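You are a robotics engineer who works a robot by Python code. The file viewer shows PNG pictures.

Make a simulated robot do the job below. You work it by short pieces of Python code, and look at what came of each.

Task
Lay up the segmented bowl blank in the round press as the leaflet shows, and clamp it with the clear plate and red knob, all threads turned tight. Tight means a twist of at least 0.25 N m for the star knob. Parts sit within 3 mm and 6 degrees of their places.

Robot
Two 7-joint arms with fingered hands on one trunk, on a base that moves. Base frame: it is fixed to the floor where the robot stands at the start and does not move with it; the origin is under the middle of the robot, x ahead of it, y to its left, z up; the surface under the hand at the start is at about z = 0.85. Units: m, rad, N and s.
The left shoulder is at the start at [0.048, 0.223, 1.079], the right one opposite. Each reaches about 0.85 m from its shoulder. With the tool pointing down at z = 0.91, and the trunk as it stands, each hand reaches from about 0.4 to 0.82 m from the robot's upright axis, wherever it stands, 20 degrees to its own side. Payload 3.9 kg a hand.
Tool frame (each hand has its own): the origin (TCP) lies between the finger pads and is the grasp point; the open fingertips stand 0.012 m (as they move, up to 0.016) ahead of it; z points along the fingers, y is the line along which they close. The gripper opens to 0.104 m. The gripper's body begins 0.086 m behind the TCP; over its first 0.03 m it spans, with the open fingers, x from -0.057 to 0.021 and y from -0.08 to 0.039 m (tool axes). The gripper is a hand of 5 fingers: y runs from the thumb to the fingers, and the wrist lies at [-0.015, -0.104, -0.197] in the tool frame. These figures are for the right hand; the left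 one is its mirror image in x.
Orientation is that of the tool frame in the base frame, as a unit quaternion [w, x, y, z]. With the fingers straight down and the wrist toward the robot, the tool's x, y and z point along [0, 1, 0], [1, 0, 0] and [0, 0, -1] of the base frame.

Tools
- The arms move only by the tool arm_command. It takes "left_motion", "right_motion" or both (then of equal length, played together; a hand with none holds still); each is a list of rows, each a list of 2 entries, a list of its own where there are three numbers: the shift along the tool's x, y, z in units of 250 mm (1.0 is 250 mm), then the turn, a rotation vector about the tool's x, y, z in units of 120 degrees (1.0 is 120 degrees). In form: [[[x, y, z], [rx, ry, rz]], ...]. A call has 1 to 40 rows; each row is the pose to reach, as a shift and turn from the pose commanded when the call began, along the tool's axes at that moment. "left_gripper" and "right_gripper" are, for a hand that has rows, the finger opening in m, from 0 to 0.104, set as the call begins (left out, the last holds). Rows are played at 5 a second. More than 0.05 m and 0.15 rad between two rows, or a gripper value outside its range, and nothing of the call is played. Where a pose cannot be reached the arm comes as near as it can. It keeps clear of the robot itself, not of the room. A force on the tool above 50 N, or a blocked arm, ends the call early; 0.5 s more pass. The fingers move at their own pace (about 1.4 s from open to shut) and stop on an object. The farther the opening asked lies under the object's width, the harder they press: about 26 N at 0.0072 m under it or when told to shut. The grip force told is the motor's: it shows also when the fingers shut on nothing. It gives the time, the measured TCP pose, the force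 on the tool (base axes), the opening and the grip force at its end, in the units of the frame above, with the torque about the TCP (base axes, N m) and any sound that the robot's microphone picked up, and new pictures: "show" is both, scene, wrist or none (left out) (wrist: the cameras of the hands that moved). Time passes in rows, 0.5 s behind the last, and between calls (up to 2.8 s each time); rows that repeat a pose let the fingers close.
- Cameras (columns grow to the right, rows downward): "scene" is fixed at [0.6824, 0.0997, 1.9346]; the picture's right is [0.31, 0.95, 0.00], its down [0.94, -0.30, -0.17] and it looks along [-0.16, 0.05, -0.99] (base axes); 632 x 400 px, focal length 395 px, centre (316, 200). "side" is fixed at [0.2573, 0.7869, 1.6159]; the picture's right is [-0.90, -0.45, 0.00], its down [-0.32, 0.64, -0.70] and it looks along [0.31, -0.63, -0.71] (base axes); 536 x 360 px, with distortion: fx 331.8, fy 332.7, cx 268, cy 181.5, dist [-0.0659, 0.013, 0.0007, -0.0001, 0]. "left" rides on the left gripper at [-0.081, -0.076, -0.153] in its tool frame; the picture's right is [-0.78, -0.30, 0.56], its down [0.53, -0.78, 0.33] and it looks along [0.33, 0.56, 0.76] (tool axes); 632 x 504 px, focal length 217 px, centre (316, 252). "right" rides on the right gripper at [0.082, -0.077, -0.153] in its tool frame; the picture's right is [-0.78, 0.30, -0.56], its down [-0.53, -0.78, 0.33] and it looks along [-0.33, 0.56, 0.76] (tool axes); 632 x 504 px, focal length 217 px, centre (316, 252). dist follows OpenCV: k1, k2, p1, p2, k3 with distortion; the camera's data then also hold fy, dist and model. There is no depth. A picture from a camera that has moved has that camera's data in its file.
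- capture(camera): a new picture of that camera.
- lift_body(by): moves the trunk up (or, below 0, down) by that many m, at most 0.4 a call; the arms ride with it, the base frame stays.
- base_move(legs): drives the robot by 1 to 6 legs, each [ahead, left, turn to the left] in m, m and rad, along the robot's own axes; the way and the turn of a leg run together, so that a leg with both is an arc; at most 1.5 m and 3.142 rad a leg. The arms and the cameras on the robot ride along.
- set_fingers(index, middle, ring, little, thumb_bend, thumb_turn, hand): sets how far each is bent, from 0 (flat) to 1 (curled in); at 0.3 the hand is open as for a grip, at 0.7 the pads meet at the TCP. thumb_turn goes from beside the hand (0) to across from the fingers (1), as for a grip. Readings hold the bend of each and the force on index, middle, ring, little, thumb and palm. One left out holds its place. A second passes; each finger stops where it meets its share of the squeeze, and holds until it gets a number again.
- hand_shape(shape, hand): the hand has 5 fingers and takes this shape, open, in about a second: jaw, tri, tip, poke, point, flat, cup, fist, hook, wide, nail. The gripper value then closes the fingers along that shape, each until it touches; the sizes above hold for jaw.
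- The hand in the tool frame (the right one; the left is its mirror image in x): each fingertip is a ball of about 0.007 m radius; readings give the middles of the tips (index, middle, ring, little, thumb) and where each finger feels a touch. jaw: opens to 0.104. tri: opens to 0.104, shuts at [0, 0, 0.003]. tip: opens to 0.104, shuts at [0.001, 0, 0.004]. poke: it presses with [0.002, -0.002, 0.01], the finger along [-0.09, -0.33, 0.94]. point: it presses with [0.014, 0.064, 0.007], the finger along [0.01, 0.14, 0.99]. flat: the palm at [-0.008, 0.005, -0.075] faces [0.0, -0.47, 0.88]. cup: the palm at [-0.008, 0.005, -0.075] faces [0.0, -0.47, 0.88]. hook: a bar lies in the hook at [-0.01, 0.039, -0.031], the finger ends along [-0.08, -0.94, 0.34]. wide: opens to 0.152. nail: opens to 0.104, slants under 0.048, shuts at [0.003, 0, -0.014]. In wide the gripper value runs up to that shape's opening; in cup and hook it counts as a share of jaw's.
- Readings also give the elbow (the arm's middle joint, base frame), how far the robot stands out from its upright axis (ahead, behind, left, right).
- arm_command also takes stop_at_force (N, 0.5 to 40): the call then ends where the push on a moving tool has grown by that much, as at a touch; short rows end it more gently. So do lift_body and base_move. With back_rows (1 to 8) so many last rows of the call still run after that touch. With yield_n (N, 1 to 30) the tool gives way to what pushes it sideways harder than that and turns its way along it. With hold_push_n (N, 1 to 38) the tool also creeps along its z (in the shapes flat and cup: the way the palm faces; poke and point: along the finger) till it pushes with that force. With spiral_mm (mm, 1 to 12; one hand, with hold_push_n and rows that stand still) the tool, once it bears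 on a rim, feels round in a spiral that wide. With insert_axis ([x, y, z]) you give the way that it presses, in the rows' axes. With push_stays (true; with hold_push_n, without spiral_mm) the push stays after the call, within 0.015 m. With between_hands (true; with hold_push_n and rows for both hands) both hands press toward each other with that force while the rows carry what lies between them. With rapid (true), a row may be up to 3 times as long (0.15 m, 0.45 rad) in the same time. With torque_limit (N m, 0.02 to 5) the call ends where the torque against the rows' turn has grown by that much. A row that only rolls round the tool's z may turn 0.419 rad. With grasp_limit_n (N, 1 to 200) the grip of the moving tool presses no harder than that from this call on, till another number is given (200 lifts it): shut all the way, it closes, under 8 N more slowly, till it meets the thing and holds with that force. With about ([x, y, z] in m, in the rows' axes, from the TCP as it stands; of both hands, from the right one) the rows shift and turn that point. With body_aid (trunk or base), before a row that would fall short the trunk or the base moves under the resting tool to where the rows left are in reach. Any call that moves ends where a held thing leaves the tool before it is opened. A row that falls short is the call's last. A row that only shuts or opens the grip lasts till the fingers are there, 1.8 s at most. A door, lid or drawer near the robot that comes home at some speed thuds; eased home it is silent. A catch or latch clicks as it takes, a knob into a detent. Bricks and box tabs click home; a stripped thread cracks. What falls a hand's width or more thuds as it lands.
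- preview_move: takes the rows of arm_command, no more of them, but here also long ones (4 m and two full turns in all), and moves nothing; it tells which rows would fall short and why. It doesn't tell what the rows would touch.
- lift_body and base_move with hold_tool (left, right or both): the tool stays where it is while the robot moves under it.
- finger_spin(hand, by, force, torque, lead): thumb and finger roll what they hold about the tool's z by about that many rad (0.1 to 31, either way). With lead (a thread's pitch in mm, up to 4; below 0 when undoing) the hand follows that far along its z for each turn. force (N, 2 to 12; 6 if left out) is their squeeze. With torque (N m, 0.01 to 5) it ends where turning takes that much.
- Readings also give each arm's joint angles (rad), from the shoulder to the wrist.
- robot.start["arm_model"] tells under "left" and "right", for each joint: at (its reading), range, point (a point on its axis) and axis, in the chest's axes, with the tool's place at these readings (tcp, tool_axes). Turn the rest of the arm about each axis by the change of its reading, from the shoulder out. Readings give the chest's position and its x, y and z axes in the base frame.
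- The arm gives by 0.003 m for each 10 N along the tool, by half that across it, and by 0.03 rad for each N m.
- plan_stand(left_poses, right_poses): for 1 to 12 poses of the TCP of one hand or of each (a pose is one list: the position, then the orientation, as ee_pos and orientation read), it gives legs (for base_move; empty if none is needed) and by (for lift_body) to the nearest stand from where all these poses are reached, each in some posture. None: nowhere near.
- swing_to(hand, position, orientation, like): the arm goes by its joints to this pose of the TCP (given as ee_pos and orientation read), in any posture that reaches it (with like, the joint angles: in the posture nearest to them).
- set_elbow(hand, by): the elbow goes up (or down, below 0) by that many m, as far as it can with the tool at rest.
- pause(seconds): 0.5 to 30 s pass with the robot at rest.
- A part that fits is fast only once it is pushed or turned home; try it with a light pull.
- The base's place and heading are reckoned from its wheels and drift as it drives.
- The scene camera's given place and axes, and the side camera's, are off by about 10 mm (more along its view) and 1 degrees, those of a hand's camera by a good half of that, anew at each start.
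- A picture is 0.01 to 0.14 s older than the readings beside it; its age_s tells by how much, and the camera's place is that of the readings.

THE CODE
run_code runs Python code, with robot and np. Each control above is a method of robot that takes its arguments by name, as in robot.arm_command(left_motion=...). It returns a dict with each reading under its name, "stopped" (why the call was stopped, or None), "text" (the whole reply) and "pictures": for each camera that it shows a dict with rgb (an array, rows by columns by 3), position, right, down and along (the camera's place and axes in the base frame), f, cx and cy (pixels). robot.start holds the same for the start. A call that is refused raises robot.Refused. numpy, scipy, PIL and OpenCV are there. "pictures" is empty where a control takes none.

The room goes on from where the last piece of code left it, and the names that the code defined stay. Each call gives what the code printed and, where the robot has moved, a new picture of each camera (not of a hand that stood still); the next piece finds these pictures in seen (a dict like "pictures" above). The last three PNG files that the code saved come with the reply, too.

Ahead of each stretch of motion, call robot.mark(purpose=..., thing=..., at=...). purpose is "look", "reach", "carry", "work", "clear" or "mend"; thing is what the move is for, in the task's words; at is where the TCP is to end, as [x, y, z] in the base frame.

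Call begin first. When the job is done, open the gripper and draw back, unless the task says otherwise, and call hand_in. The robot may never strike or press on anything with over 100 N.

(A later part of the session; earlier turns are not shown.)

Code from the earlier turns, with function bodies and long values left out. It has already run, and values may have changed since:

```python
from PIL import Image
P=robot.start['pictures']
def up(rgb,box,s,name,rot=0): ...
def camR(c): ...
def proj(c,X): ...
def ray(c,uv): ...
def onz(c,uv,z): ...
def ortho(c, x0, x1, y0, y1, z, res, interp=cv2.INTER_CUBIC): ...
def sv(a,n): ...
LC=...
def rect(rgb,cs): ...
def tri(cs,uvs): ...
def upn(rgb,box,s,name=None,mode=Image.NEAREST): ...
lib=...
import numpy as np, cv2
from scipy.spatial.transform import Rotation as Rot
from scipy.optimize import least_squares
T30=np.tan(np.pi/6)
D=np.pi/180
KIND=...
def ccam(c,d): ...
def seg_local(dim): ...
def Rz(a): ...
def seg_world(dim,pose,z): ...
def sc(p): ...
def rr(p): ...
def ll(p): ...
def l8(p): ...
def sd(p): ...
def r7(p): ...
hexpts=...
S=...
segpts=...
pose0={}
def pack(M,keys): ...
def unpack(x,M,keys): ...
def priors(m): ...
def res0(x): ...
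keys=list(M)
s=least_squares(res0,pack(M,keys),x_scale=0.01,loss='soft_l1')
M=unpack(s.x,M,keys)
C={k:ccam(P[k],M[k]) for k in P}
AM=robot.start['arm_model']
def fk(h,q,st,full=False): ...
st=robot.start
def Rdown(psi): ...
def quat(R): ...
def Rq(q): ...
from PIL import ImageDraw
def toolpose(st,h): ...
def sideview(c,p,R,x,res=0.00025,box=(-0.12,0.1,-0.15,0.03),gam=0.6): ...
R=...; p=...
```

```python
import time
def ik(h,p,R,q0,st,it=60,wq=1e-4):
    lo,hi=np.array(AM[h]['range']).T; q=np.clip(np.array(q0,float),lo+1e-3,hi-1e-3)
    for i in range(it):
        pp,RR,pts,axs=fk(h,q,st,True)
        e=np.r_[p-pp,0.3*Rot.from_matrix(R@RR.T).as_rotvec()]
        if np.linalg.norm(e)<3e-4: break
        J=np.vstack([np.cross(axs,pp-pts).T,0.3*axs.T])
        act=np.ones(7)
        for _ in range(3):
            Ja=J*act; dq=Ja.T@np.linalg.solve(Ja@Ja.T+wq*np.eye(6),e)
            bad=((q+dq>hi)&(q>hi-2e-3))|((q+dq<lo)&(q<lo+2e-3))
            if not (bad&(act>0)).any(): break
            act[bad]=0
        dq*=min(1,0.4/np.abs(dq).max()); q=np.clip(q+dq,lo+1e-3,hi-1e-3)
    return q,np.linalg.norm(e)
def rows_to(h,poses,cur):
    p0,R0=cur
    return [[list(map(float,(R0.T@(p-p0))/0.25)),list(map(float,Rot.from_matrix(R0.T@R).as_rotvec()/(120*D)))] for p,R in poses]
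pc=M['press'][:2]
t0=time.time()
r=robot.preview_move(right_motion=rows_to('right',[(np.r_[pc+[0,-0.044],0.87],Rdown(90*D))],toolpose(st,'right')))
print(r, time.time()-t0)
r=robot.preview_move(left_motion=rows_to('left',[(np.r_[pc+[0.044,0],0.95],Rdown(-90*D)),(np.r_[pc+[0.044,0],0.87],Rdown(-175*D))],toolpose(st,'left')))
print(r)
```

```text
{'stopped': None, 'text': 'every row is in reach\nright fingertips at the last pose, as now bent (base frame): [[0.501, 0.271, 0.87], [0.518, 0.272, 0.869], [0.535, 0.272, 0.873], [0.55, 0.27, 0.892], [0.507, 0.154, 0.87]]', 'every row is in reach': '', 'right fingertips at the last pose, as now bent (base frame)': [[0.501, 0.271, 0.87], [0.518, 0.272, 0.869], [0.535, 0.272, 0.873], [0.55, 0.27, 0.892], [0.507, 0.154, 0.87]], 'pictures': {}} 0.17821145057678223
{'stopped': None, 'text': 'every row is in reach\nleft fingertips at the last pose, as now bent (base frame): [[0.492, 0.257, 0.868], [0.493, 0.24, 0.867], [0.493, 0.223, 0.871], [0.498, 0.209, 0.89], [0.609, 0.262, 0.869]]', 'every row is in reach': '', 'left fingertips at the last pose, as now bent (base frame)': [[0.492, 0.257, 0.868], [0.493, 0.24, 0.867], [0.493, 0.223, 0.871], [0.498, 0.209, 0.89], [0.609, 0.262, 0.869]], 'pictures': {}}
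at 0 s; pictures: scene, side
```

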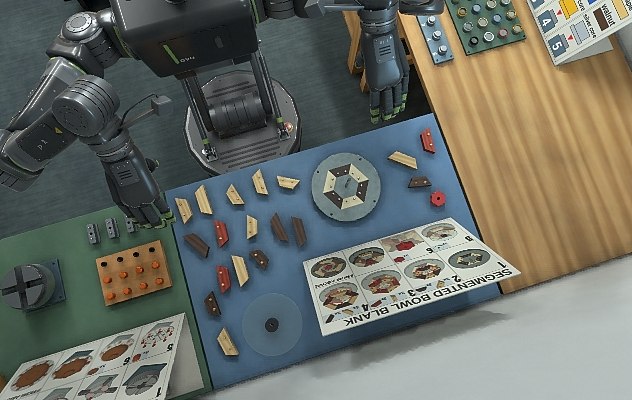

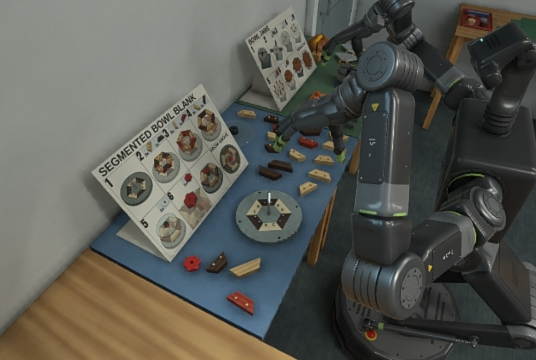

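```python
rng=np.random.default_rng(0)
def margin(h,q):
    lo,hi=np.array(AM[h]['range']).T; return np.minimum(q-lo,hi-q).min()
def best_ik(h,p,R,st,n=6):
    b=None
    seeds=[[1.2,0.5,-0.5,1.3,0.5,-1.0,0.5],[1.3,1.0,-1.0,1.5,1.3,-1.5,0.8],[1.0,0.2,0,1.2,0,-0.8,0],[1.5,0.9,-1.3,1.2,1.5,-1.2,2.0],[1.5,0.6,-1.3,1.2,1.0,-1.2,-1.0],[1.2,0.1,-0.8,1.2,0.3,-1.2,1.8]]
    for s in seeds[:n]:
        q,e=ik(h,p,R,s,st,it=30)
        if e<1e-3:
            m=margin(h,q)
            if b is None or m>b[0]: b=(m,q)
    return b
t0=time.time()
ap={1:0.0442,2:0.0529,3:0.0616}
for h in ('right','left'):
    print(h)
    for phi in range(0,360,30):
        out=[]
        for mode,psi in (('in',phi),('out',phi+180)):
            psi=(psi+180)%360-180
            b=best_ik(h,np.r_[pc+0.053*np.array([np.cos(phi*D),np.sin(phi*D)]),0.885],Rdown(psi*D),st,4)
            out.append('%s psi %d: %s'%(mode,psi,'--' if b is None else '%.2f %s'%(b[0],np.round(b[1],1))))
        print(phi,' | '.join(out))
print(time.time()-t0)
```

```text
right
code9:16: RuntimeWarning: divide by zero encountered in scalar divide
  dq*=min(1,0.4/np.abs(dq).max()); q=np.clip(q+dq,lo+1e-3,hi-1e-3)
0 in psi 0: -- | out psi -180: --
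30 in psi 30: -- | out psi -150: --
60 in psi 60: -- | out psi -120: --
90 in psi 90: -- | out psi -90: --
120 in psi 120: -- | out psi -60: --
150 in psi 150: -- | out psi -30: --
180 in psi -180: -- | out psi 0: --
210 in psi -150: -- | out psi 30: 0.20 [ 1.8 -0.2 -1.6  1.4  1.1 -1.2  1.2]
240 in psi -120: -- | out psi 60: 0.34 [ 1.7 -0.1 -1.6  1.3  1.3 -1.   0.4]
270 in psi -90: -- | out psi 90: 0.23 [ 1.5 -0.2 -1.2  1.   1.5 -1.2 -0.5]
300 in psi -60: -- | out psi 120: --
330 in psi -30: -- | out psi 150: --
left
0 in psi 0: 0.67 [ 1.6  1.  -1.5  1.8  1.  -1.2  0.9] | out psi -180: 0.02 [ 1.9 -0.1  2.5  0.5 -2.6 -2.   2.9]
30 in psi 30: 0.51 [ 1.7  0.9 -1.6  1.9  0.9 -1.5  1.5] | out psi -150: 0.04 [ 1.8  0.4 -2.   0.6  2.3 -2.  -2.4]
60 in psi 60: 0.21 [ 1.8  0.8 -1.6  1.8  1.  -1.8  1.9] | out psi -120: 0.04 [ 1.4  0.7 -1.   1.   1.8 -2.  -1.7]
90 in psi 90: 0.02 [ 1.8  0.8 -1.7  1.7  1.3 -2.   2.4] | out psi -90: 0.39 [ 1.3  1.  -0.9  1.4  1.9 -1.6 -1.2]
120 in psi 120: 0.02 [ 2.   0.7 -2.   1.6  1.6 -2.   2.9] | out psi -60: 0.75 [ 1.4  1.2 -1.2  1.8  1.8 -1.1 -0.6]
150 in psi 150: -- | out psi -30: 0.44 [ 0.7  1.1 -0.4  2.1  1.2 -1.4  0.2]
180 in psi -180: 0.02 [ 2.2 -0.4  2.5  1.4 -2.6 -1.6  2.7] | out psi 0: 0.26 [ 0.8  0.9 -0.4  2.3  0.8 -1.7  0.8]
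210 in psi -150: 0.02 [ 1.5  0.7 -1.2  1.4  2.  -2.  -1.8] | out psi 30: 0.30 [ 1.7  0.9 -1.6  2.2  0.9 -1.7  1.8]
240 in psi -120: 0.20 [ 1.3  0.7 -0.9  1.4  1.9 -1.8 -1.4] | out psi 60: 0.03 [ 1.8  0.7 -1.6  2.   1.1 -2.   2.2]
270 in psi -90: 0.50 [ 1.3  0.8 -0.9  1.5  1.8 -1.5 -0.9] | out psi 90: 0.07 [ 1.9  0.5 -1.9  1.6  1.5 -1.9  2.6]
300 in psi -60: 0.86 [ 1.5  1.  -1.2  1.7  1.7 -1.1 -0.4] | out psi 120: 0.01 [ 1.9  0.3 -1.9  1.2  1.7 -2.   2.9]
330 in psi -30: 0.74 [ 1.6  1.  -1.4  1.8  1.3 -1.   0.3] | out psi 150: 0.01 [ 2.   0.1 -2.5  0.8  2.4 -1.9  3. ]
4.6868205070495605
at 0 s; pictures: none, as the robot has not moved
```

```python
for k in range(1,19):
    out=[]
    for h in ('right','left'):
        for mode,psi in (('in',M[k][2]/D),('out',M[k][2]/D+180)):
            psi=(psi+180)%360-180
            b=best_ik(h,np.r_[M[k][:2],0.86],Rdown(psi*D),st,5)
            out.append('%s %s %d: %s'%(h[0],mode,psi,'--' if b is None else '%.2f q4=%.1f'%(b[0],b[1][3])))
    print(k,KIND[k],' | '.join(out))
for name,p in (('plate',[0.8,-0.04,0.865]),('knob',[0.616,0.49,0.86]),('centre',[0.508,0.258,0.97])):
    for h in ('right','left'):
        print(name,h,[(psi,None if b is None else round(b[0],2)) for psi in range(-120,150,30) for b in [best_ik(h,np.array(p),Rdown(psi*D),st,3)]])
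```

```text
1 ('M', 'maple') r in -84: 0.04 q4=1.9 | r out 95: 0.63 q4=1.8 | l in -84: 0.45 q4=1.5 | l out 95: --
2 ('L', 'maple') r in 92: 0.64 q4=1.9 | r out -87: 0.03 q4=1.8 | l in 92: -- | l out -87: 0.60 q4=1.6
3 ('S', 'maple') r in 106: 0.59 q4=1.7 | r out -73: 0.03 q4=1.7 | l in 106: 0.00 q4=1.1 | l out -73: 0.68 q4=1.8
4 ('M', 'maple') r in 92: 0.72 q4=1.8 | r out -87: 0.00 q4=1.4 | l in 92: 0.02 q4=1.6 | l out -87: 0.63 q4=1.9
5 ('S', 'maple') r in 151: 0.27 q4=0.9 | r out -28: 0.17 q4=1.6 | l in 151: 0.01 q4=1.3 | l out -28: 0.32 q4=2.2
6 ('L', 'walnut') r in -57: 0.15 q4=1.7 | r out 122: 0.26 q4=1.1 | l in -57: 0.40 q4=1.2 | l out 122: --
7 ('M', 'red') r in -92: 0.02 q4=1.3 | r out 87: 0.73 q4=1.5 | l in -92: 0.48 q4=1.2 | l out 87: --
8 ('S', 'maple') r in -105: 0.13 q4=0.8 | r out 74: 0.90 q4=1.5 | l in -105: 0.55 q4=1.1 | l out 74: 0.04 q4=1.1
9 ('L', 'walnut') r in 97: 0.53 q4=1.0 | r out -82: 0.03 q4=0.6 | l in 97: 0.12 q4=0.9 | l out -82: 0.80 q4=1.3
10 ('L', 'walnut') r in -91: -- | r out 88: 0.38 q4=0.8 | l in -91: 0.56 q4=1.1 | l out 88: 0.03 q4=1.0
11 ('S', 'walnut') r in -66: 0.22 q4=0.8 | r out 113: -- | l in -66: 0.63 q4=1.0 | l out 113: --
12 ('L', 'maple') r in -89: 0.15 q4=0.4 | r out 90: 0.54 q4=0.7 | l in -89: -- | l out 90: --
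13 ('M', 'red') r in -95: 0.15 q4=0.3 | r out 84: 0.59 q4=0.7 | l in -95: -- | l out 84: --
14 ('S', 'walnut') r in 92: -- | r out -87: -- | l in 92: -- | l out -87: --
15 ('M', 'maple') r in 104: -- | r out -75: -- | l in 104: -- | l out -75: --
16 ('L', 'maple') r in -38: -- | r out 141: -- | l in -38: 0.90 q4=1.6 | l out 141: 0.01 q4=1.3
17 ('S', 'walnut') r in -13: -- | r out 166: -- | l in -13: 1.03 q4=1.5 | l out 166: --
18 ('M', 'red') r in 85: -- | r out -94: -- | l in 85: 0.25 q4=1.8 | l out -94: 0.17 q4=0.9
plate right [(-120, None), (-90, None), (-60, None), (-30, None), (0, None), (30, None), (60, None), (90, None), (120, None)]
plate left [(-120, None), (-90, None), (-60, None), (-30, None), (0, None), (30, None), (60, None), (90, None), (120, None)]
knob right [(-120, None), (-90, None), (-60, None), (-30, None), (0, None), (30, None), (60, None), (90, None), (120, None)]
knob left [(-120, None), (-90, None), (-60, None), (-30, np.float64(0.77)), (0, np.float64(0.93)), (30, np.float64(0.77)), (60, np.float64(0.48)), (90, np.float64(0.36)), (120, np.float64(0.21))]
centre right [(-120, None), (-90, None), (-60, None), (-30, None), (0, None), (30, np.float64(0.05)), (60, np.float64(0.1)), (90, np.float64(0.0)), (120, None)]
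centre left [(-120, np.float64(0.0)), (-90, np.float64(0.3)), (-60, np.float64(0.56)), (-30, np.float64(0.61)), (0, np.float64(0.43)), (30, np.float64(0.09)), (60, np.float64(0.05)), (90, np.float64(0.0)), (120, np.float64(0.01))]
at 0 s; pictures: none, as the robot has not moved
```

```python
def gam(a,g=0.55): return (255*(a/255.)**g).astype(np.uint8)
upn(gam(P['side']['rgb']),(290,60,536,360),4,'a.png',Image.BICUBIC)
upn(gam(P['left']['rgb']),(330,200,632,504),4,'b.png',Image.BICUBIC)
upn(gam(P['scene']['rgb']),(100,0,400,200),4,'c.png',Image.BICUBIC)
def pose7(p,psi): return list(map(float,p))+list(map(float,quat(Rdown(psi*D))))
print(robot.plan_stand(right_poses=[pose7([0.8115,-0.1654,0.86],104)])['text'])
print(robot.plan_stand(right_poses=[pose7([0.8115,-0.1654,0.86],104),pose7([0.55,0.28,0.89],30),pose7([0.44,-0.18,0.86],95)])['text'])
print(robot.preview_move(right_motion=rows_to('right',[(np.array([0.706,-0.177,0.86]),Rdown(92*D))],toolpose(st,'right')))['text'])
print(robot.preview_move(right_motion=rows_to('right',[(np.array([0.8115,-0.1654,0.86]),Rdown(104*D))],toolpose(st,'right')))['text'])
print(robot.preview_move(right_motion=rows_to('right',[(np.array([0.8,-0.04,0.865]),Rdown(15*D))],toolpose(st,'right')))['text'])
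```

```text
legs: [[0.225, 0.075, 0.0], [0.0, 0.0, 0.524]]
by: 0.0
legs: [[0.3, 0.15, 0.0]]
by: 0.0
right hand would fall short: row 1 (row 1: the arm is stretched; short by 0.043 m and 0.175 rad; the last pose is in reach with the trunk moved by -0.15 m; with body_aid the robot looks for a place from which the rows are in reach)
right fingertips at the last pose, as now bent (base frame): [[0.697, -0.12, 0.859], [0.714, -0.119, 0.858], [0.731, -0.118, 0.862], [0.746, -0.12, 0.881], [0.707, -0.237, 0.86]]
right hand would fall short: row 1 (row 1: the arm is stretched; short by 0.15 m and 0.593 rad; no clear posture reaches the last pose from here; it does with the base 0.2 m ahead and 0.0 to the left and the trunk moved by -0.15; with body_aid the robot looks for a place from which the rows are in reach)
right fingertips at the last pose, as now bent (base frame): [[0.79, -0.112, 0.859], [0.807, -0.107, 0.858], [0.823, -0.102, 0.862], [0.838, -0.101, 0.881], [0.824, -0.224, 0.86]]
right hand would fall short: row 1 (row 1: the arm is stretched; short by 0.046 m and 0.035 rad; the last pose is in reach with the trunk moved by -0.1 m; with body_aid the robot looks for a place from which the rows are in reach)
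right fingertips at the last pose, as now bent (base frame): [[0.853, -0.02, 0.864], [0.859, -0.036, 0.863], [0.863, -0.053, 0.867], [0.865, -0.068, 0.886], [0.742, -0.056, 0.865]]
at 0 s; pictures: scene, side, a.png, b.png, c.png
```

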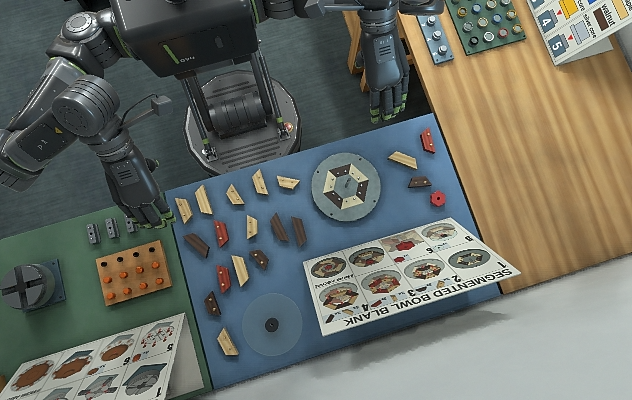

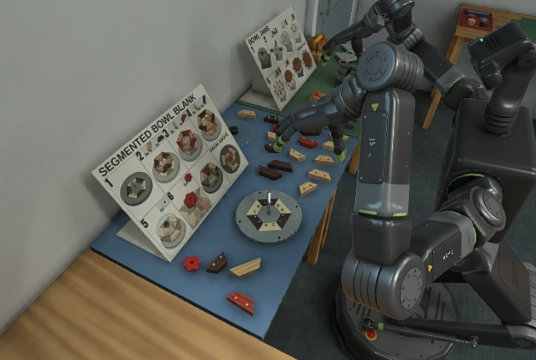

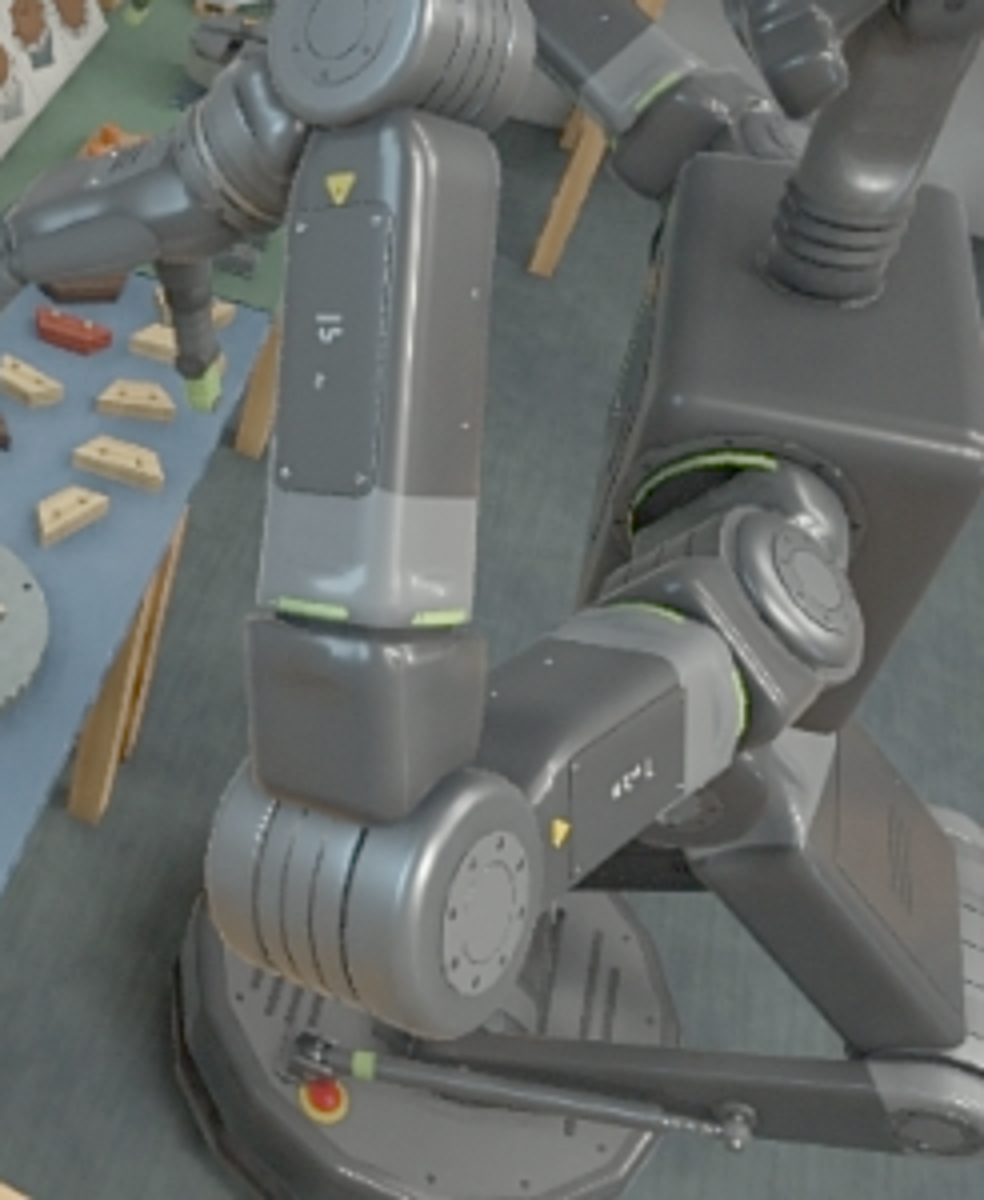

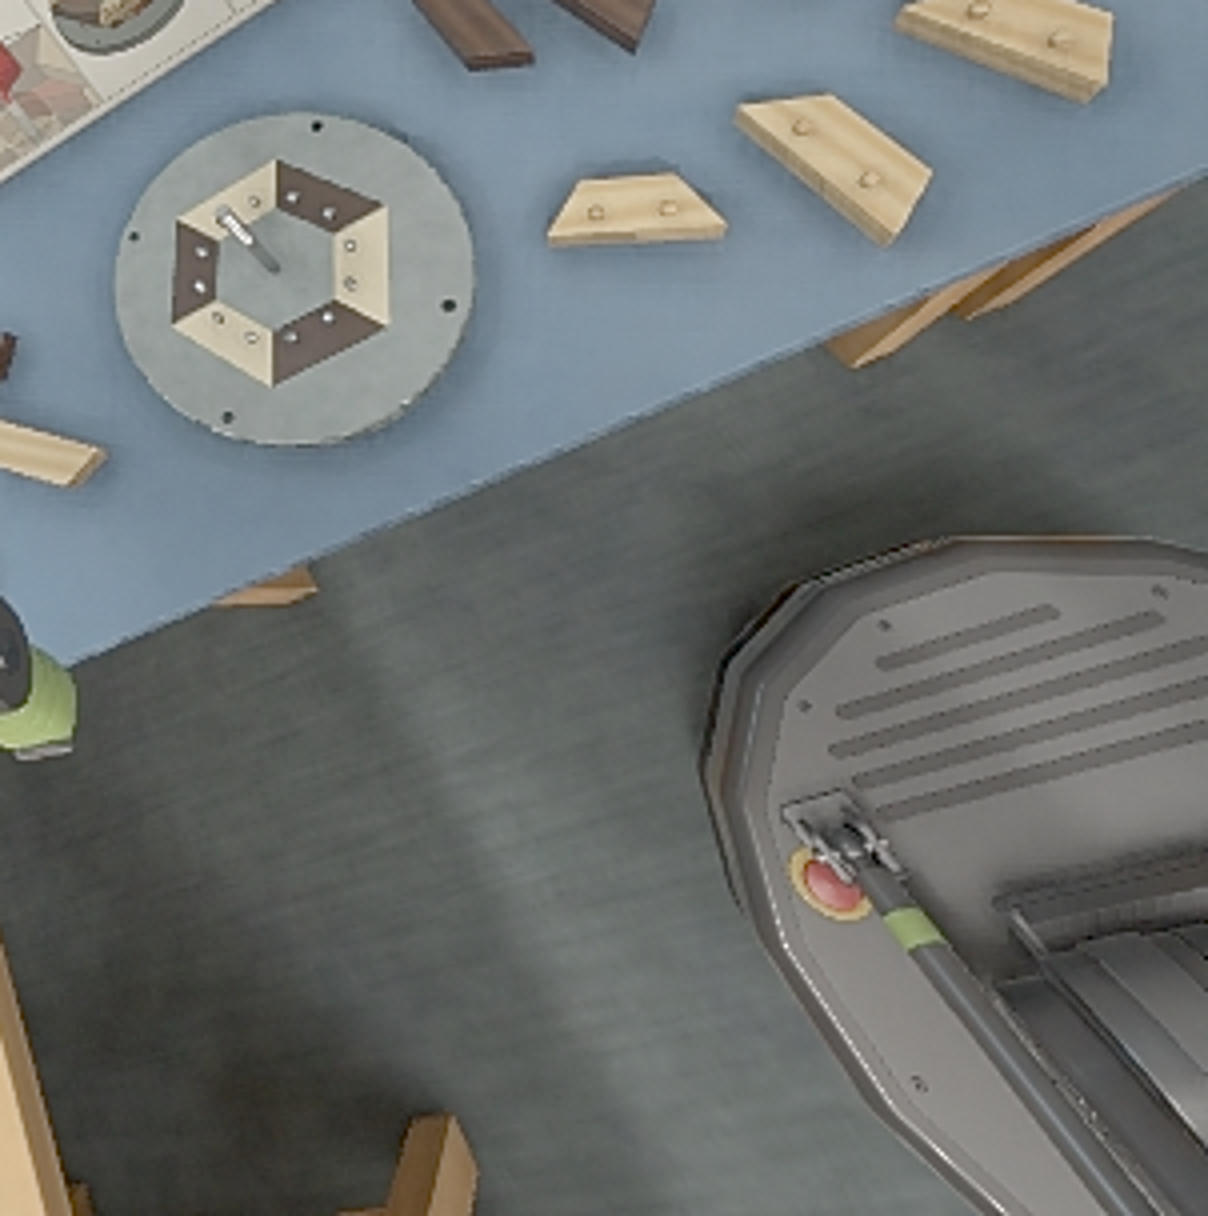

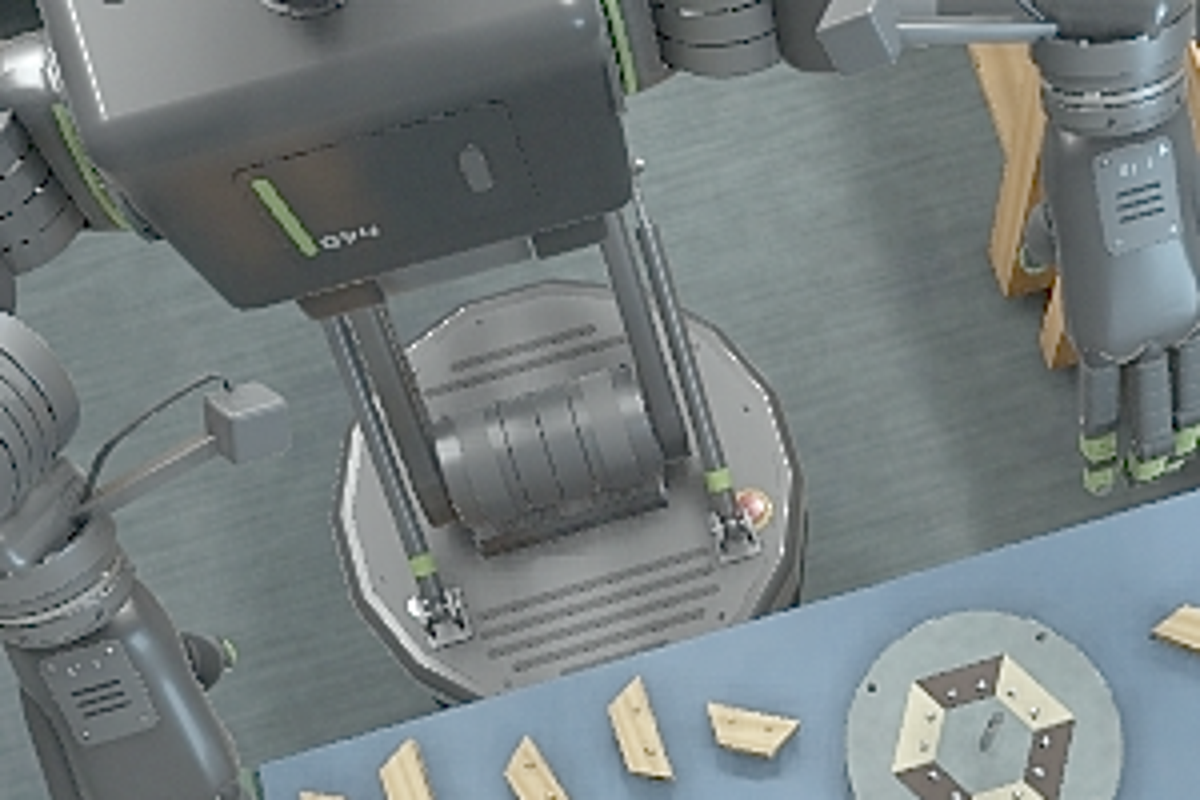

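```python
L4=lambda p:(330+p[0]/4,200+p[1]/4); S4=lambda p:(290+p[0]/4,60+p[1]/4); C4=lambda p:(100+p[0]/4,p[1]/4)
for p in [(855,368),(968,320),(318,590),(450,1115)]: print('leg',onz(C['left'],np.array(L4(p)),0))
for p in [(95,825),(128,760),(258,458)]: print('leg side',onz(C['side'],np.array(S4(p)),0))
print('button',tri([C['left'],C['side'],C['scene']],[L4((830,885)),S4((325,1097)),C4((752,507))]))
for p in [(950,537),(790,585),(720,660),(700,775)]: print('rim',onz(C['left'],np.array(L4(p)),0.2))
for z in (0.85,0.9,0.95): print('chest low front',onz(C['scene'],np.array([C4((240,308)),C4((630,200))]),z))
print('chest top corner', tri([C['side'],C['scene']],[S4((678,400)),C4((578,22))]))
print('table edge',onz(C['left'],np.array([L4((75,665)),L4((1205,170))]),M['zt'][0]))
print('table corners',onz(C['scene'],np.array([(165,191),(435,113),(502,295),(215,391)]),M['zt'][0]))
```

```text
leg [ 0.4166 -0.1507  0.    ]
leg [ 0.4172 -0.258   0.    ]
leg [ 0.4194  0.4905 -0.    ]
leg [-0.0834  0.6274  0.    ]
leg side [ 0.4243 -0.1348  0.    ]
leg side [ 0.4189 -0.2518  0.    ]
leg side [ 0.4206 -0.923   0.    ]
button [0.0729 0.1868 0.2324]
rim [ 0.2576 -0.0552  0.2   ]
rim [0.2632 0.0659 0.2   ]
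rim [0.2279 0.1513 0.2   ]
rim [0.1546 0.2221 0.2   ]
chest low front [[ 0.0425 -0.1565  0.85  ]
 [ 0.0422  0.1359  0.85  ]]
chest low front [[ 0.0722 -0.1445  0.9   ]
 [ 0.0719  0.1342  0.9   ]]
chest low front [[ 0.1019 -0.1326  0.95  ]
 [ 0.1017  0.1326  0.95  ]]
chest top corner [0.1008 0.1284 1.1327]
table edge [[ 0.3683  0.4653  0.8438]
 [ 0.3705 -0.0436  0.8438]]
table corners [[ 0.3711 -0.224   0.8438]
 [ 0.3753  0.5732  0.8438]
 [ 0.912   0.5703  0.8438]
 [ 0.916  -0.2257  0.8438]]
at 0 s; pictures: none, as the robot has not moved
```

```python
import itertools, warnings, scipy
warnings.filterwarnings('ignore'); print(scipy.__version__)
def rotm(ax,a):
    a=np.asarray(a)[...,None,None]; K=np.array([[0,-ax[2],ax[1]],[ax[2],0,-ax[0]],[-ax[1],ax[0],0]])
    return np.eye(3)+np.sin(a)*K+(1-np.cos(a))*(K@K)
def sub1(ax,u,v):
    u=u-np.multiply.outer(u@ax,ax); v=v-np.multiply.outer(v@ax,ax)
    return np.arctan2(np.cross(u,v)@ax,(u*v).sum(-1))
def dec3(a1,a2,a3,R,sg):
    # R = rot(a1)rot(a2)rot(a3)
    t=R@a3
    A=a1@(a3-a2*(a2@a3)); B=a1@np.cross(a2,a3); Cc=t@a1-(a1@a2)*(a2@a3)
    q2=np.arctan2(B,A)+sg*np.arccos(np.clip(Cc/np.hypot(A,B),-1,1))
    R2=rotm(a2,q2); q1=sub1(a1,R2@a3,t)
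    R3=np.swapaxes(rotm(a1,q1)@R2,-1,-2)@R; u=np.cross(a3,a2); q3=sub1(a3,np.broadcast_to(u,t.shape),R3@u)
    return np.stack([q1,q2,q3],-1)
SW=np.linspace(-np.pi,np.pi,72,endpoint=False)
def aik(h,p,R,cp,Cx):
    a=AM[h]; pt=np.array(a['point']); ax=np.array(a['axis']); ax/=np.linalg.norm(ax,axis=1)[:,None]; at=np.array(a['at']); lo,hi=np.array(a['range']).T
    Rt=Cx.T@R@np.array(a['tool_axes']); pcx=Cx.T@(p-cp)
    Wd=pcx+Rt@(pt[5]-np.array(a['tcp']))-pt[1]; d=np.linalg.norm(Wd)
    g=np.linspace(0.15,hi[3],80); w=pt[3]-pt[1]+rotm(ax[3],g-at[3])@(pt[5]-pt[3]); L=np.linalg.norm(w,axis=1)
    if d>L.max() or d<L.min(): return None
    q4=np.interp(d,L[::-1],g[::-1]); R4=rotm(ax[3],q4-at[3]); w=pt[3]-pt[1]+R4@(pt[5]-pt[3]); w/=np.linalg.norm(w); u=Wd/d
    c=np.cross(w,u); R0=rotm(c/np.linalg.norm(c),np.arccos(w@u)); Rs=rotm(u,SW)@R0
    Rw=np.swapaxes(Rs@R4,-1,-2)@Rt
    el=(Rs@(pt[3]-pt[1])+pt[1]); best=None
    wr=lambda x:(x+np.pi)%(2*np.pi)-np.pi
    for s1 in (1,-1):
        qs=wr(dec3(*ax[:3],Rs,s1)+at[:3])
        for s2 in (1,-1):
            qw=wr(dec3(*ax[4:],Rw,s2)+at[4:])
            q=np.c_[qs,np.full(len(SW),q4),qw]
            m=np.minimum(q-lo,hi-q); m[:,3]=min(hi[3]-q4,(q4-0.45)); m=m.min(1)
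            ew=el@Cx.T+cp
            ok=(q[:,5]<-0.2)&(q[:,1]<1.5)&(q[:,2]<0.3)&(ew[:,2]>0.95)&(np.abs(el[:,1])>0.12)
            m=np.where(ok,m,-9); i=m.argmax()
            if m[i]>0 and (best is None or m[i]>best[0]): best=(m[i],q[i],ew[i])
    return best
cp0=np.array(st['chest position']); Cx0=np.array(st['chest axes']).T
print(aik('right',np.r_[M[4][:2],0.86],Rdown(92*D),cp0,Cx0)); b=aik('right',np.r_[M[4][:2],0.86],Rdown(92*D),cp0,Cx0); print(fk('right',b[1],st))
SLOTS={('S','maple'):[0,120,240],('S','walnut'):[60,180,300],('M','maple'):[30,150,270],('M','red'):[90,210,330],('L','maple'):[60,180,300],('L','walnut'):[0,120,240]}
AP={'S':0.0442,'M':0.0529,'L':0.0616}; ZL={'S':0,'M':0.015,'L':0.03}
def evalstand(bx,by,th,dz=0,verbose=False):
    cp=Rz(th)@(cp0+[0,0,dz])+[bx,by,0]; Cx=Rz(th)@Cx0; tot=[]
    def mg(h,p,psi):
        b=aik(h,np.array(p),Rdown(psi),cp,Cx); return -0.3 if b is None else b[0]
    for kind,sl in SLOTS.items():
        ks=[k for k in KIND if KIND[k]==kind]
        pk={(k,h,o):mg(h,np.r_[M[k][:2],0.855],M[k][2]+o*np.pi) for k in ks for h in ('left','right') for o in (0,1)}
        pl={(f,h,o):mg(h,np.r_[pc+AP[kind[0]]*np.array([np.cos(f*D),np.sin(f*D)]),0.93+ZL[kind[0]]],f*D+o*np.pi) for f in sl for h in ('left','right') for o in (0,1)}
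        best=None
        for perm in itertools.permutations(sl):
            ch=[max((min(pk[k,h,o],pl[f,h,o])+0.01*pl[f,h,o],h,o,k,f,round(pk[k,h,o],2),round(pl[f,h,o],2)) for h in ('left','right') for o in (0,1)) for k,f in zip(ks,perm)]
            s=sum(min(c[0],0.3) for c in ch)
            if best is None or s>best[0]: best=(s,ch)
        tot+=best[1]
    if verbose:
        for c in tot: print(KIND[c[3]],'#%d -> %d'%(c[3],c[4]),c[1],['in','out'][c[2]],'psi %d -> %d'%((M[c[3]][2]/D+180*c[2]+180)%360-180,(c[4]+180*c[2]+180)%360-180),c[5],c[6])
    return sum(min(c[0],0.3) for c in tot),[c[3] for c in tot if c[0]<0.1]
t0=time.time(); print(evalstand(0.12,0.08,0,0,True),time.time()-t0)
```

```text
1.16.1
(np.float64(0.737294837479447), array([ 1.8456,  0.4615, -1.8212,  1.776 ,  1.9357, -0.761 , -0.4578]), array([ 0.3473, -0.3501,  1.1178]))
(array([0.4301, 0.0328, 0.86  ]), array([[-0.9994, -0.0349, -0.    ],
       [-0.0349,  0.9994,  0.    ],
       [ 0.    ,  0.    , -1.    ]]))
('S', 'maple') #3 -> 0 left out psi -73 -> -180 0.45 0.29
('S', 'maple') #5 -> 120 right in psi 151 -> 120 0.68 0.28
('S', 'maple') #8 -> 240 left in psi -105 -> -120 0.65 0.56
('S', 'walnut') #11 -> 60 right in psi -66 -> 60 0.4 0.35
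('S', 'walnut') #14 -> 300 right out psi -87 -> 120 0.35 0.48
('S', 'walnut') #17 -> 180 left in psi -13 -> -180 0.41 0.37
('M', 'maple') #1 -> 150 left in psi -84 -> 150 0.22 0.29
('M', 'maple') #4 -> 30 left out psi -87 -> -150 0.31 0.33
('M', 'maple') #15 -> 270 right out psi -75 -> 90 0.21 0.64
('M', 'red') #7 -> 210 left in psi -92 -> -150 0.45 0.46
('M', 'red') #13 -> 90 right in psi -95 -> 90 0.31 0.32
('M', 'red') #18 -> 330 left in psi 85 -> -30 0.11 0.27
('L', 'maple') #2 -> 60 left out psi -87 -> -120 0.38 0.47
('L', 'maple') #12 -> 180 left in psi -89 -> -180 0.4 0.33
('L', 'maple') #16 -> 300 left out psi 141 -> 120 0.06 0.03
('L', 'walnut') #6 -> 240 right out psi 122 -> 60 0.57 0.52
('L', 'walnut') #9 -> 120 right in psi 97 -> 120 0.76 0.24
('L', 'walnut') #10 -> 0 left in psi -91 -> 0 0.83 0.27
(np.float64(4.676500471112329), [16]) 0.5876431465148926
at 0 s; pictures: none, as the robot has not moved
```

```python
def wrapd(a): return (a+180)%360-180
def evalstand(bx,by,th,dz=0,verbose=False,lim=(-80,135)):
    cp=Rz(th)@(cp0+[0,0,dz])+[bx,by,0]; Cx=Rz(th)@Cx0; tot=[]
    def mg(h,p,psi):
        s=wrapd((psi-th)/D)*(1 if h=='right' else -1)
        if not lim[0]<=s<=lim[1]: return -0.6
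        b=aik(h,np.array(p),Rdown(psi),cp,Cx); return -0.3 if b is None else b[0]
    for kind,sl in SLOTS.items():
        ks=[k for k in KIND if KIND[k]==kind]
        pk={(k,h,o):mg(h,np.r_[M[k][:2],0.855],M[k][2]+o*np.pi) for k in ks for h in ('left','right') for o in (0,1)}
        pl={(f,h,o):mg(h,np.r_[pc+AP[kind[0]]*np.array([np.cos(f*D),np.sin(f*D)]),0.93+ZL[kind[0]]],f*D+o*np.pi) for f in sl for h in ('left','right') for o in (0,1)}
        best=None
        for perm in itertools.permutations(sl):
            ch=[max((min(pk[k,h,o],pl[f,h,o],0.4)-0.0005*abs(wrapd(M[k][2]/D-f)),h,o,k,f,round(pk[k,h,o],2),round(pl[f,h,o],2)) for h in ('left','right') for o in (0,1)) for k,f in zip(ks,perm)]
            s=sum(c[0] for c in ch)
            if best is None or s>best[0]: best=(s,ch)
        tot+=best[1]
    if verbose:
        for c in tot: print(KIND[c[3]],'#%d -> %d'%(c[3],c[4]),c[1],['in','out'][c[2]],'psi %d -> %d'%((M[c[3]][2]/D+180*c[2]+180)%360-180,(c[4]+180*c[2]+180)%360-180),c[5],c[6])
    return round(sum(c[0] for c in tot),2),[c[3] for c in tot if min(c[5:])<0.15]
out=[]
for bx in (0.08,0.12,0.16,0.2):
    for by in (0.0,0.05,0.1,0.15):
        for th in (-0.25,0,0.25):
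            for dz in (0,0.1):
                out.append((evalstand(bx,by,th,dz),bx,by,th,dz))
out.sort(reverse=True)
for o in out[:14]: print(o)
evalstand(*out[0][1:],True)
```

```text
((np.float64(5.24), [15]), 0.08, 0.0, 0.25, 0.1)
((np.float64(5.19), [15]), 0.08, 0.0, 0.25, 0)
((np.float64(5.0), [14, 15]), 0.08, 0.1, 0, 0)
((np.float64(4.97), [14, 15]), 0.08, 0.15, 0, 0.1)
((np.float64(4.85), [14, 15]), 0.08, 0.15, 0, 0)
((np.float64(4.81), [15, 7]), 0.08, 0.05, 0.25, 0.1)
((np.float64(4.78), [15, 2]), 0.12, 0.0, 0.25, 0)
((np.float64(4.78), [15]), 0.12, 0.15, 0, 0.1)
((np.float64(4.73), [14, 15]), 0.08, 0.1, 0, 0.1)
((np.float64(4.72), [15, 2]), 0.12, 0.0, 0.25, 0.1)
((np.float64(4.58), [15]), 0.12, 0.1, 0, 0.1)
((np.float64(4.56), [15]), 0.12, 0.15, 0, 0)
((np.float64(4.48), [1, 15]), 0.08, 0.05, 0.25, 0)
((np.float64(4.28), [1, 15]), 0.12, 0.05, 0.25, 0)
('S', 'maple') #3 -> 120 left out psi -73 -> -60 0.62 0.67
('S', 'maple') #5 -> 240 left out psi -28 -> 60 0.33 0.43
('S', 'maple') #8 -> 0 left in psi -105 -> 0 0.44 0.55
('S', 'walnut') #11 -> 180 right out psi 113 -> 0 0.83 0.2
('S', 'walnut') #14 -> 60 right in psi 92 -> 60 0.6 0.41
('S', 'walnut') #17 -> 300 left in psi -13 -> -60 1.0 0.75
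('M', 'maple') #1 -> 270 right out psi 95 -> 90 0.31 0.71
('M', 'maple') #4 -> 150 left out psi -87 -> -30 0.62 0.36
('M', 'maple') #15 -> 30 right in psi 104 -> 30 -0.3 0.34
('M', 'red') #7 -> 330 left in psi -92 -> -30 0.3 0.65
('M', 'red') #13 -> 210 right out psi 84 -> 30 0.99 0.44
('M', 'red') #18 -> 90 left out psi -94 -> -90 0.51 0.7
('L', 'maple') #2 -> 60 left out psi -87 -> -120 0.36 0.41
('L', 'maple') #12 -> 180 right out psi 90 -> 0 1.01 0.17
('L', 'maple') #16 -> 300 left in psi -38 -> -60 0.88 0.77
('L', 'walnut') #6 -> 240 right out psi 122 -> 60 0.79 0.63
('L', 'walnut') #9 -> 120 left out psi -82 -> -60 0.66 0.66
('L', 'walnut') #10 -> 0 left in psi -91 -> 0 0.67 0.61
at 0 s; pictures: none, as the robot has not moved
```

```python
PLAN=[(17,300,'left',0),(5,120,'left',1),(8,0,'left',0),(3,0,'right',0),(3,120,'left',1),(5,240,'left',1),(5,240,'right',1),(8,240,'right',1),(11,180,'right',1),(14,60,'right',0),
(13,210,'right',1),(1,270,'right',1),(15,30,'right',0),(4,150,'left',1),(7,330,'left',0),(18,90,'left',1),
(16,300,'left',0),(10,0,'left',0),(9,120,'left',1),(2,60,'left',1),(2,60,'right',0),(12,180,'right',1),(6,240,'right',1)]
stands=[(0.08,0,0.25),(0.08,0.1,0),(0.09,0.06,0.15),(0.1,0.05,0.2),(0.1,0.08,0.1),(0.07,0.05,0.2)]
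for k,f,h,o in PLAN:
    s='#%2d->%3d %5s %s: '%(k,f,h,['in ','out'][o])
    for bx,by,th in stands:
        cp=Rz(th)@cp0+[bx,by,0]; Cx=Rz(th)@Cx0; kk=KIND[k][0]
        a=aik(h,np.r_[M[k][:2],0.855],Rdown(M[k][2]+o*np.pi),cp,Cx); b=aik(h,np.r_[pc+AP[kk]*np.array([np.cos(f*D),np.sin(f*D)]),0.93+ZL[kk]],Rdown(f*D+o*np.pi),cp,Cx)
        s+=' | %.2f %.2f'%(-1 if a is None else a[0],-1 if b is None else b[0])
    print(s)
```

```text
#17->300  left in :  | 0.92 0.75 | 0.50 0.48 | 0.66 0.58 | 0.68 0.59 | 0.54 0.49 | 0.79 0.71
# 5->120  left out:  | 0.24 0.67 | 0.18 0.34 | 0.20 0.46 | 0.19 0.48 | 0.16 0.37 | 0.29 0.59
# 8->  0  left in :  | 0.46 0.55 | 0.55 0.34 | 0.46 0.41 | 0.44 0.42 | 0.49 0.34 | 0.38 0.53
# 3->  0 right in :  | 0.29 0.26 | 0.47 0.27 | 0.30 0.32 | 0.23 0.34 | 0.31 0.32 | 0.34 0.36
# 3->120  left out:  | 0.60 0.67 | 0.58 0.34 | 0.54 0.46 | 0.52 0.48 | 0.53 0.37 | 0.51 0.59
# 5->240  left out:  | 0.24 0.47 | 0.18 0.38 | 0.20 0.44 | 0.19 0.43 | 0.16 0.40 | 0.29 0.45
# 5->240 right out:  | 0.33 0.63 | 0.41 0.63 | 0.31 0.58 | 0.26 0.54 | 0.32 0.54 | 0.35 0.63
# 8->240 right out:  | 0.44 0.63 | 0.61 0.63 | 0.45 0.58 | 0.37 0.54 | 0.45 0.54 | 0.49 0.63
#11->180 right out:  | 0.73 0.20 | 0.60 0.24 | 0.70 0.26 | 0.72 0.26 | 0.69 0.25 | 0.69 0.30
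#14-> 60 right in :  | 0.70 0.41 | 0.06 0.40 | 0.56 0.47 | 0.65 0.50 | 0.52 0.47 | 0.50 0.50
#13->210 right out:  | 0.90 0.44 | 0.75 0.49 | 0.84 0.50 | 0.87 0.51 | 0.82 0.50 | 0.83 0.54
# 1->270 right out:  | 0.22 0.71 | 0.51 0.68 | 0.32 0.76 | -1.00 0.72 | 0.35 0.74 | 0.34 0.79
#15-> 30 right in :  | -1.00 0.34 | -1.00 0.35 | -1.00 0.40 | -1.00 0.43 | -1.00 0.40 | -1.00 0.43
# 4->150  left out:  | 0.54 0.37 | 0.48 0.09 | 0.50 0.19 | 0.49 0.21 | 0.46 0.11 | 0.60 0.31
# 7->330  left in :  | 0.31 0.66 | 0.35 0.42 | 0.29 0.51 | 0.26 0.51 | 0.30 0.43 | 0.22 0.63
#18-> 90  left out:  | 0.41 0.58 | 0.53 0.66 | 0.52 0.68 | 0.52 0.67 | 0.56 0.69 | 0.50 0.64
#16->300  left in :  | 0.80 0.80 | 0.38 0.54 | 0.54 0.63 | 0.57 0.64 | 0.43 0.55 | 0.67 0.77
#10->  0  left in :  | 0.70 0.64 | 0.86 0.42 | 0.75 0.50 | 0.72 0.50 | 0.80 0.42 | 0.65 0.62
# 9->120  left out:  | 0.68 0.68 | 0.78 0.35 | 0.70 0.47 | 0.67 0.49 | 0.73 0.37 | 0.61 0.60
# 2-> 60  left out:  | 0.36 0.29 | 0.33 0.46 | 0.29 0.41 | 0.27 0.40 | 0.28 0.45 | 0.26 0.36
# 2-> 60 right in :  | 0.14 0.35 | 0.39 0.35 | 0.21 0.42 | 0.14 0.45 | 0.23 0.42 | 0.24 0.45
#12->180 right out:  | 0.88 0.18 | 0.75 0.23 | 0.82 0.24 | 0.84 0.25 | 0.80 0.24 | 0.83 0.28
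# 6->240 right out:  | 0.66 0.66 | 0.52 0.59 | 0.60 0.54 | 0.62 0.50 | 0.58 0.50 | 0.59 0.58
at 0 s; pictures: none, as the robot has not moved
```

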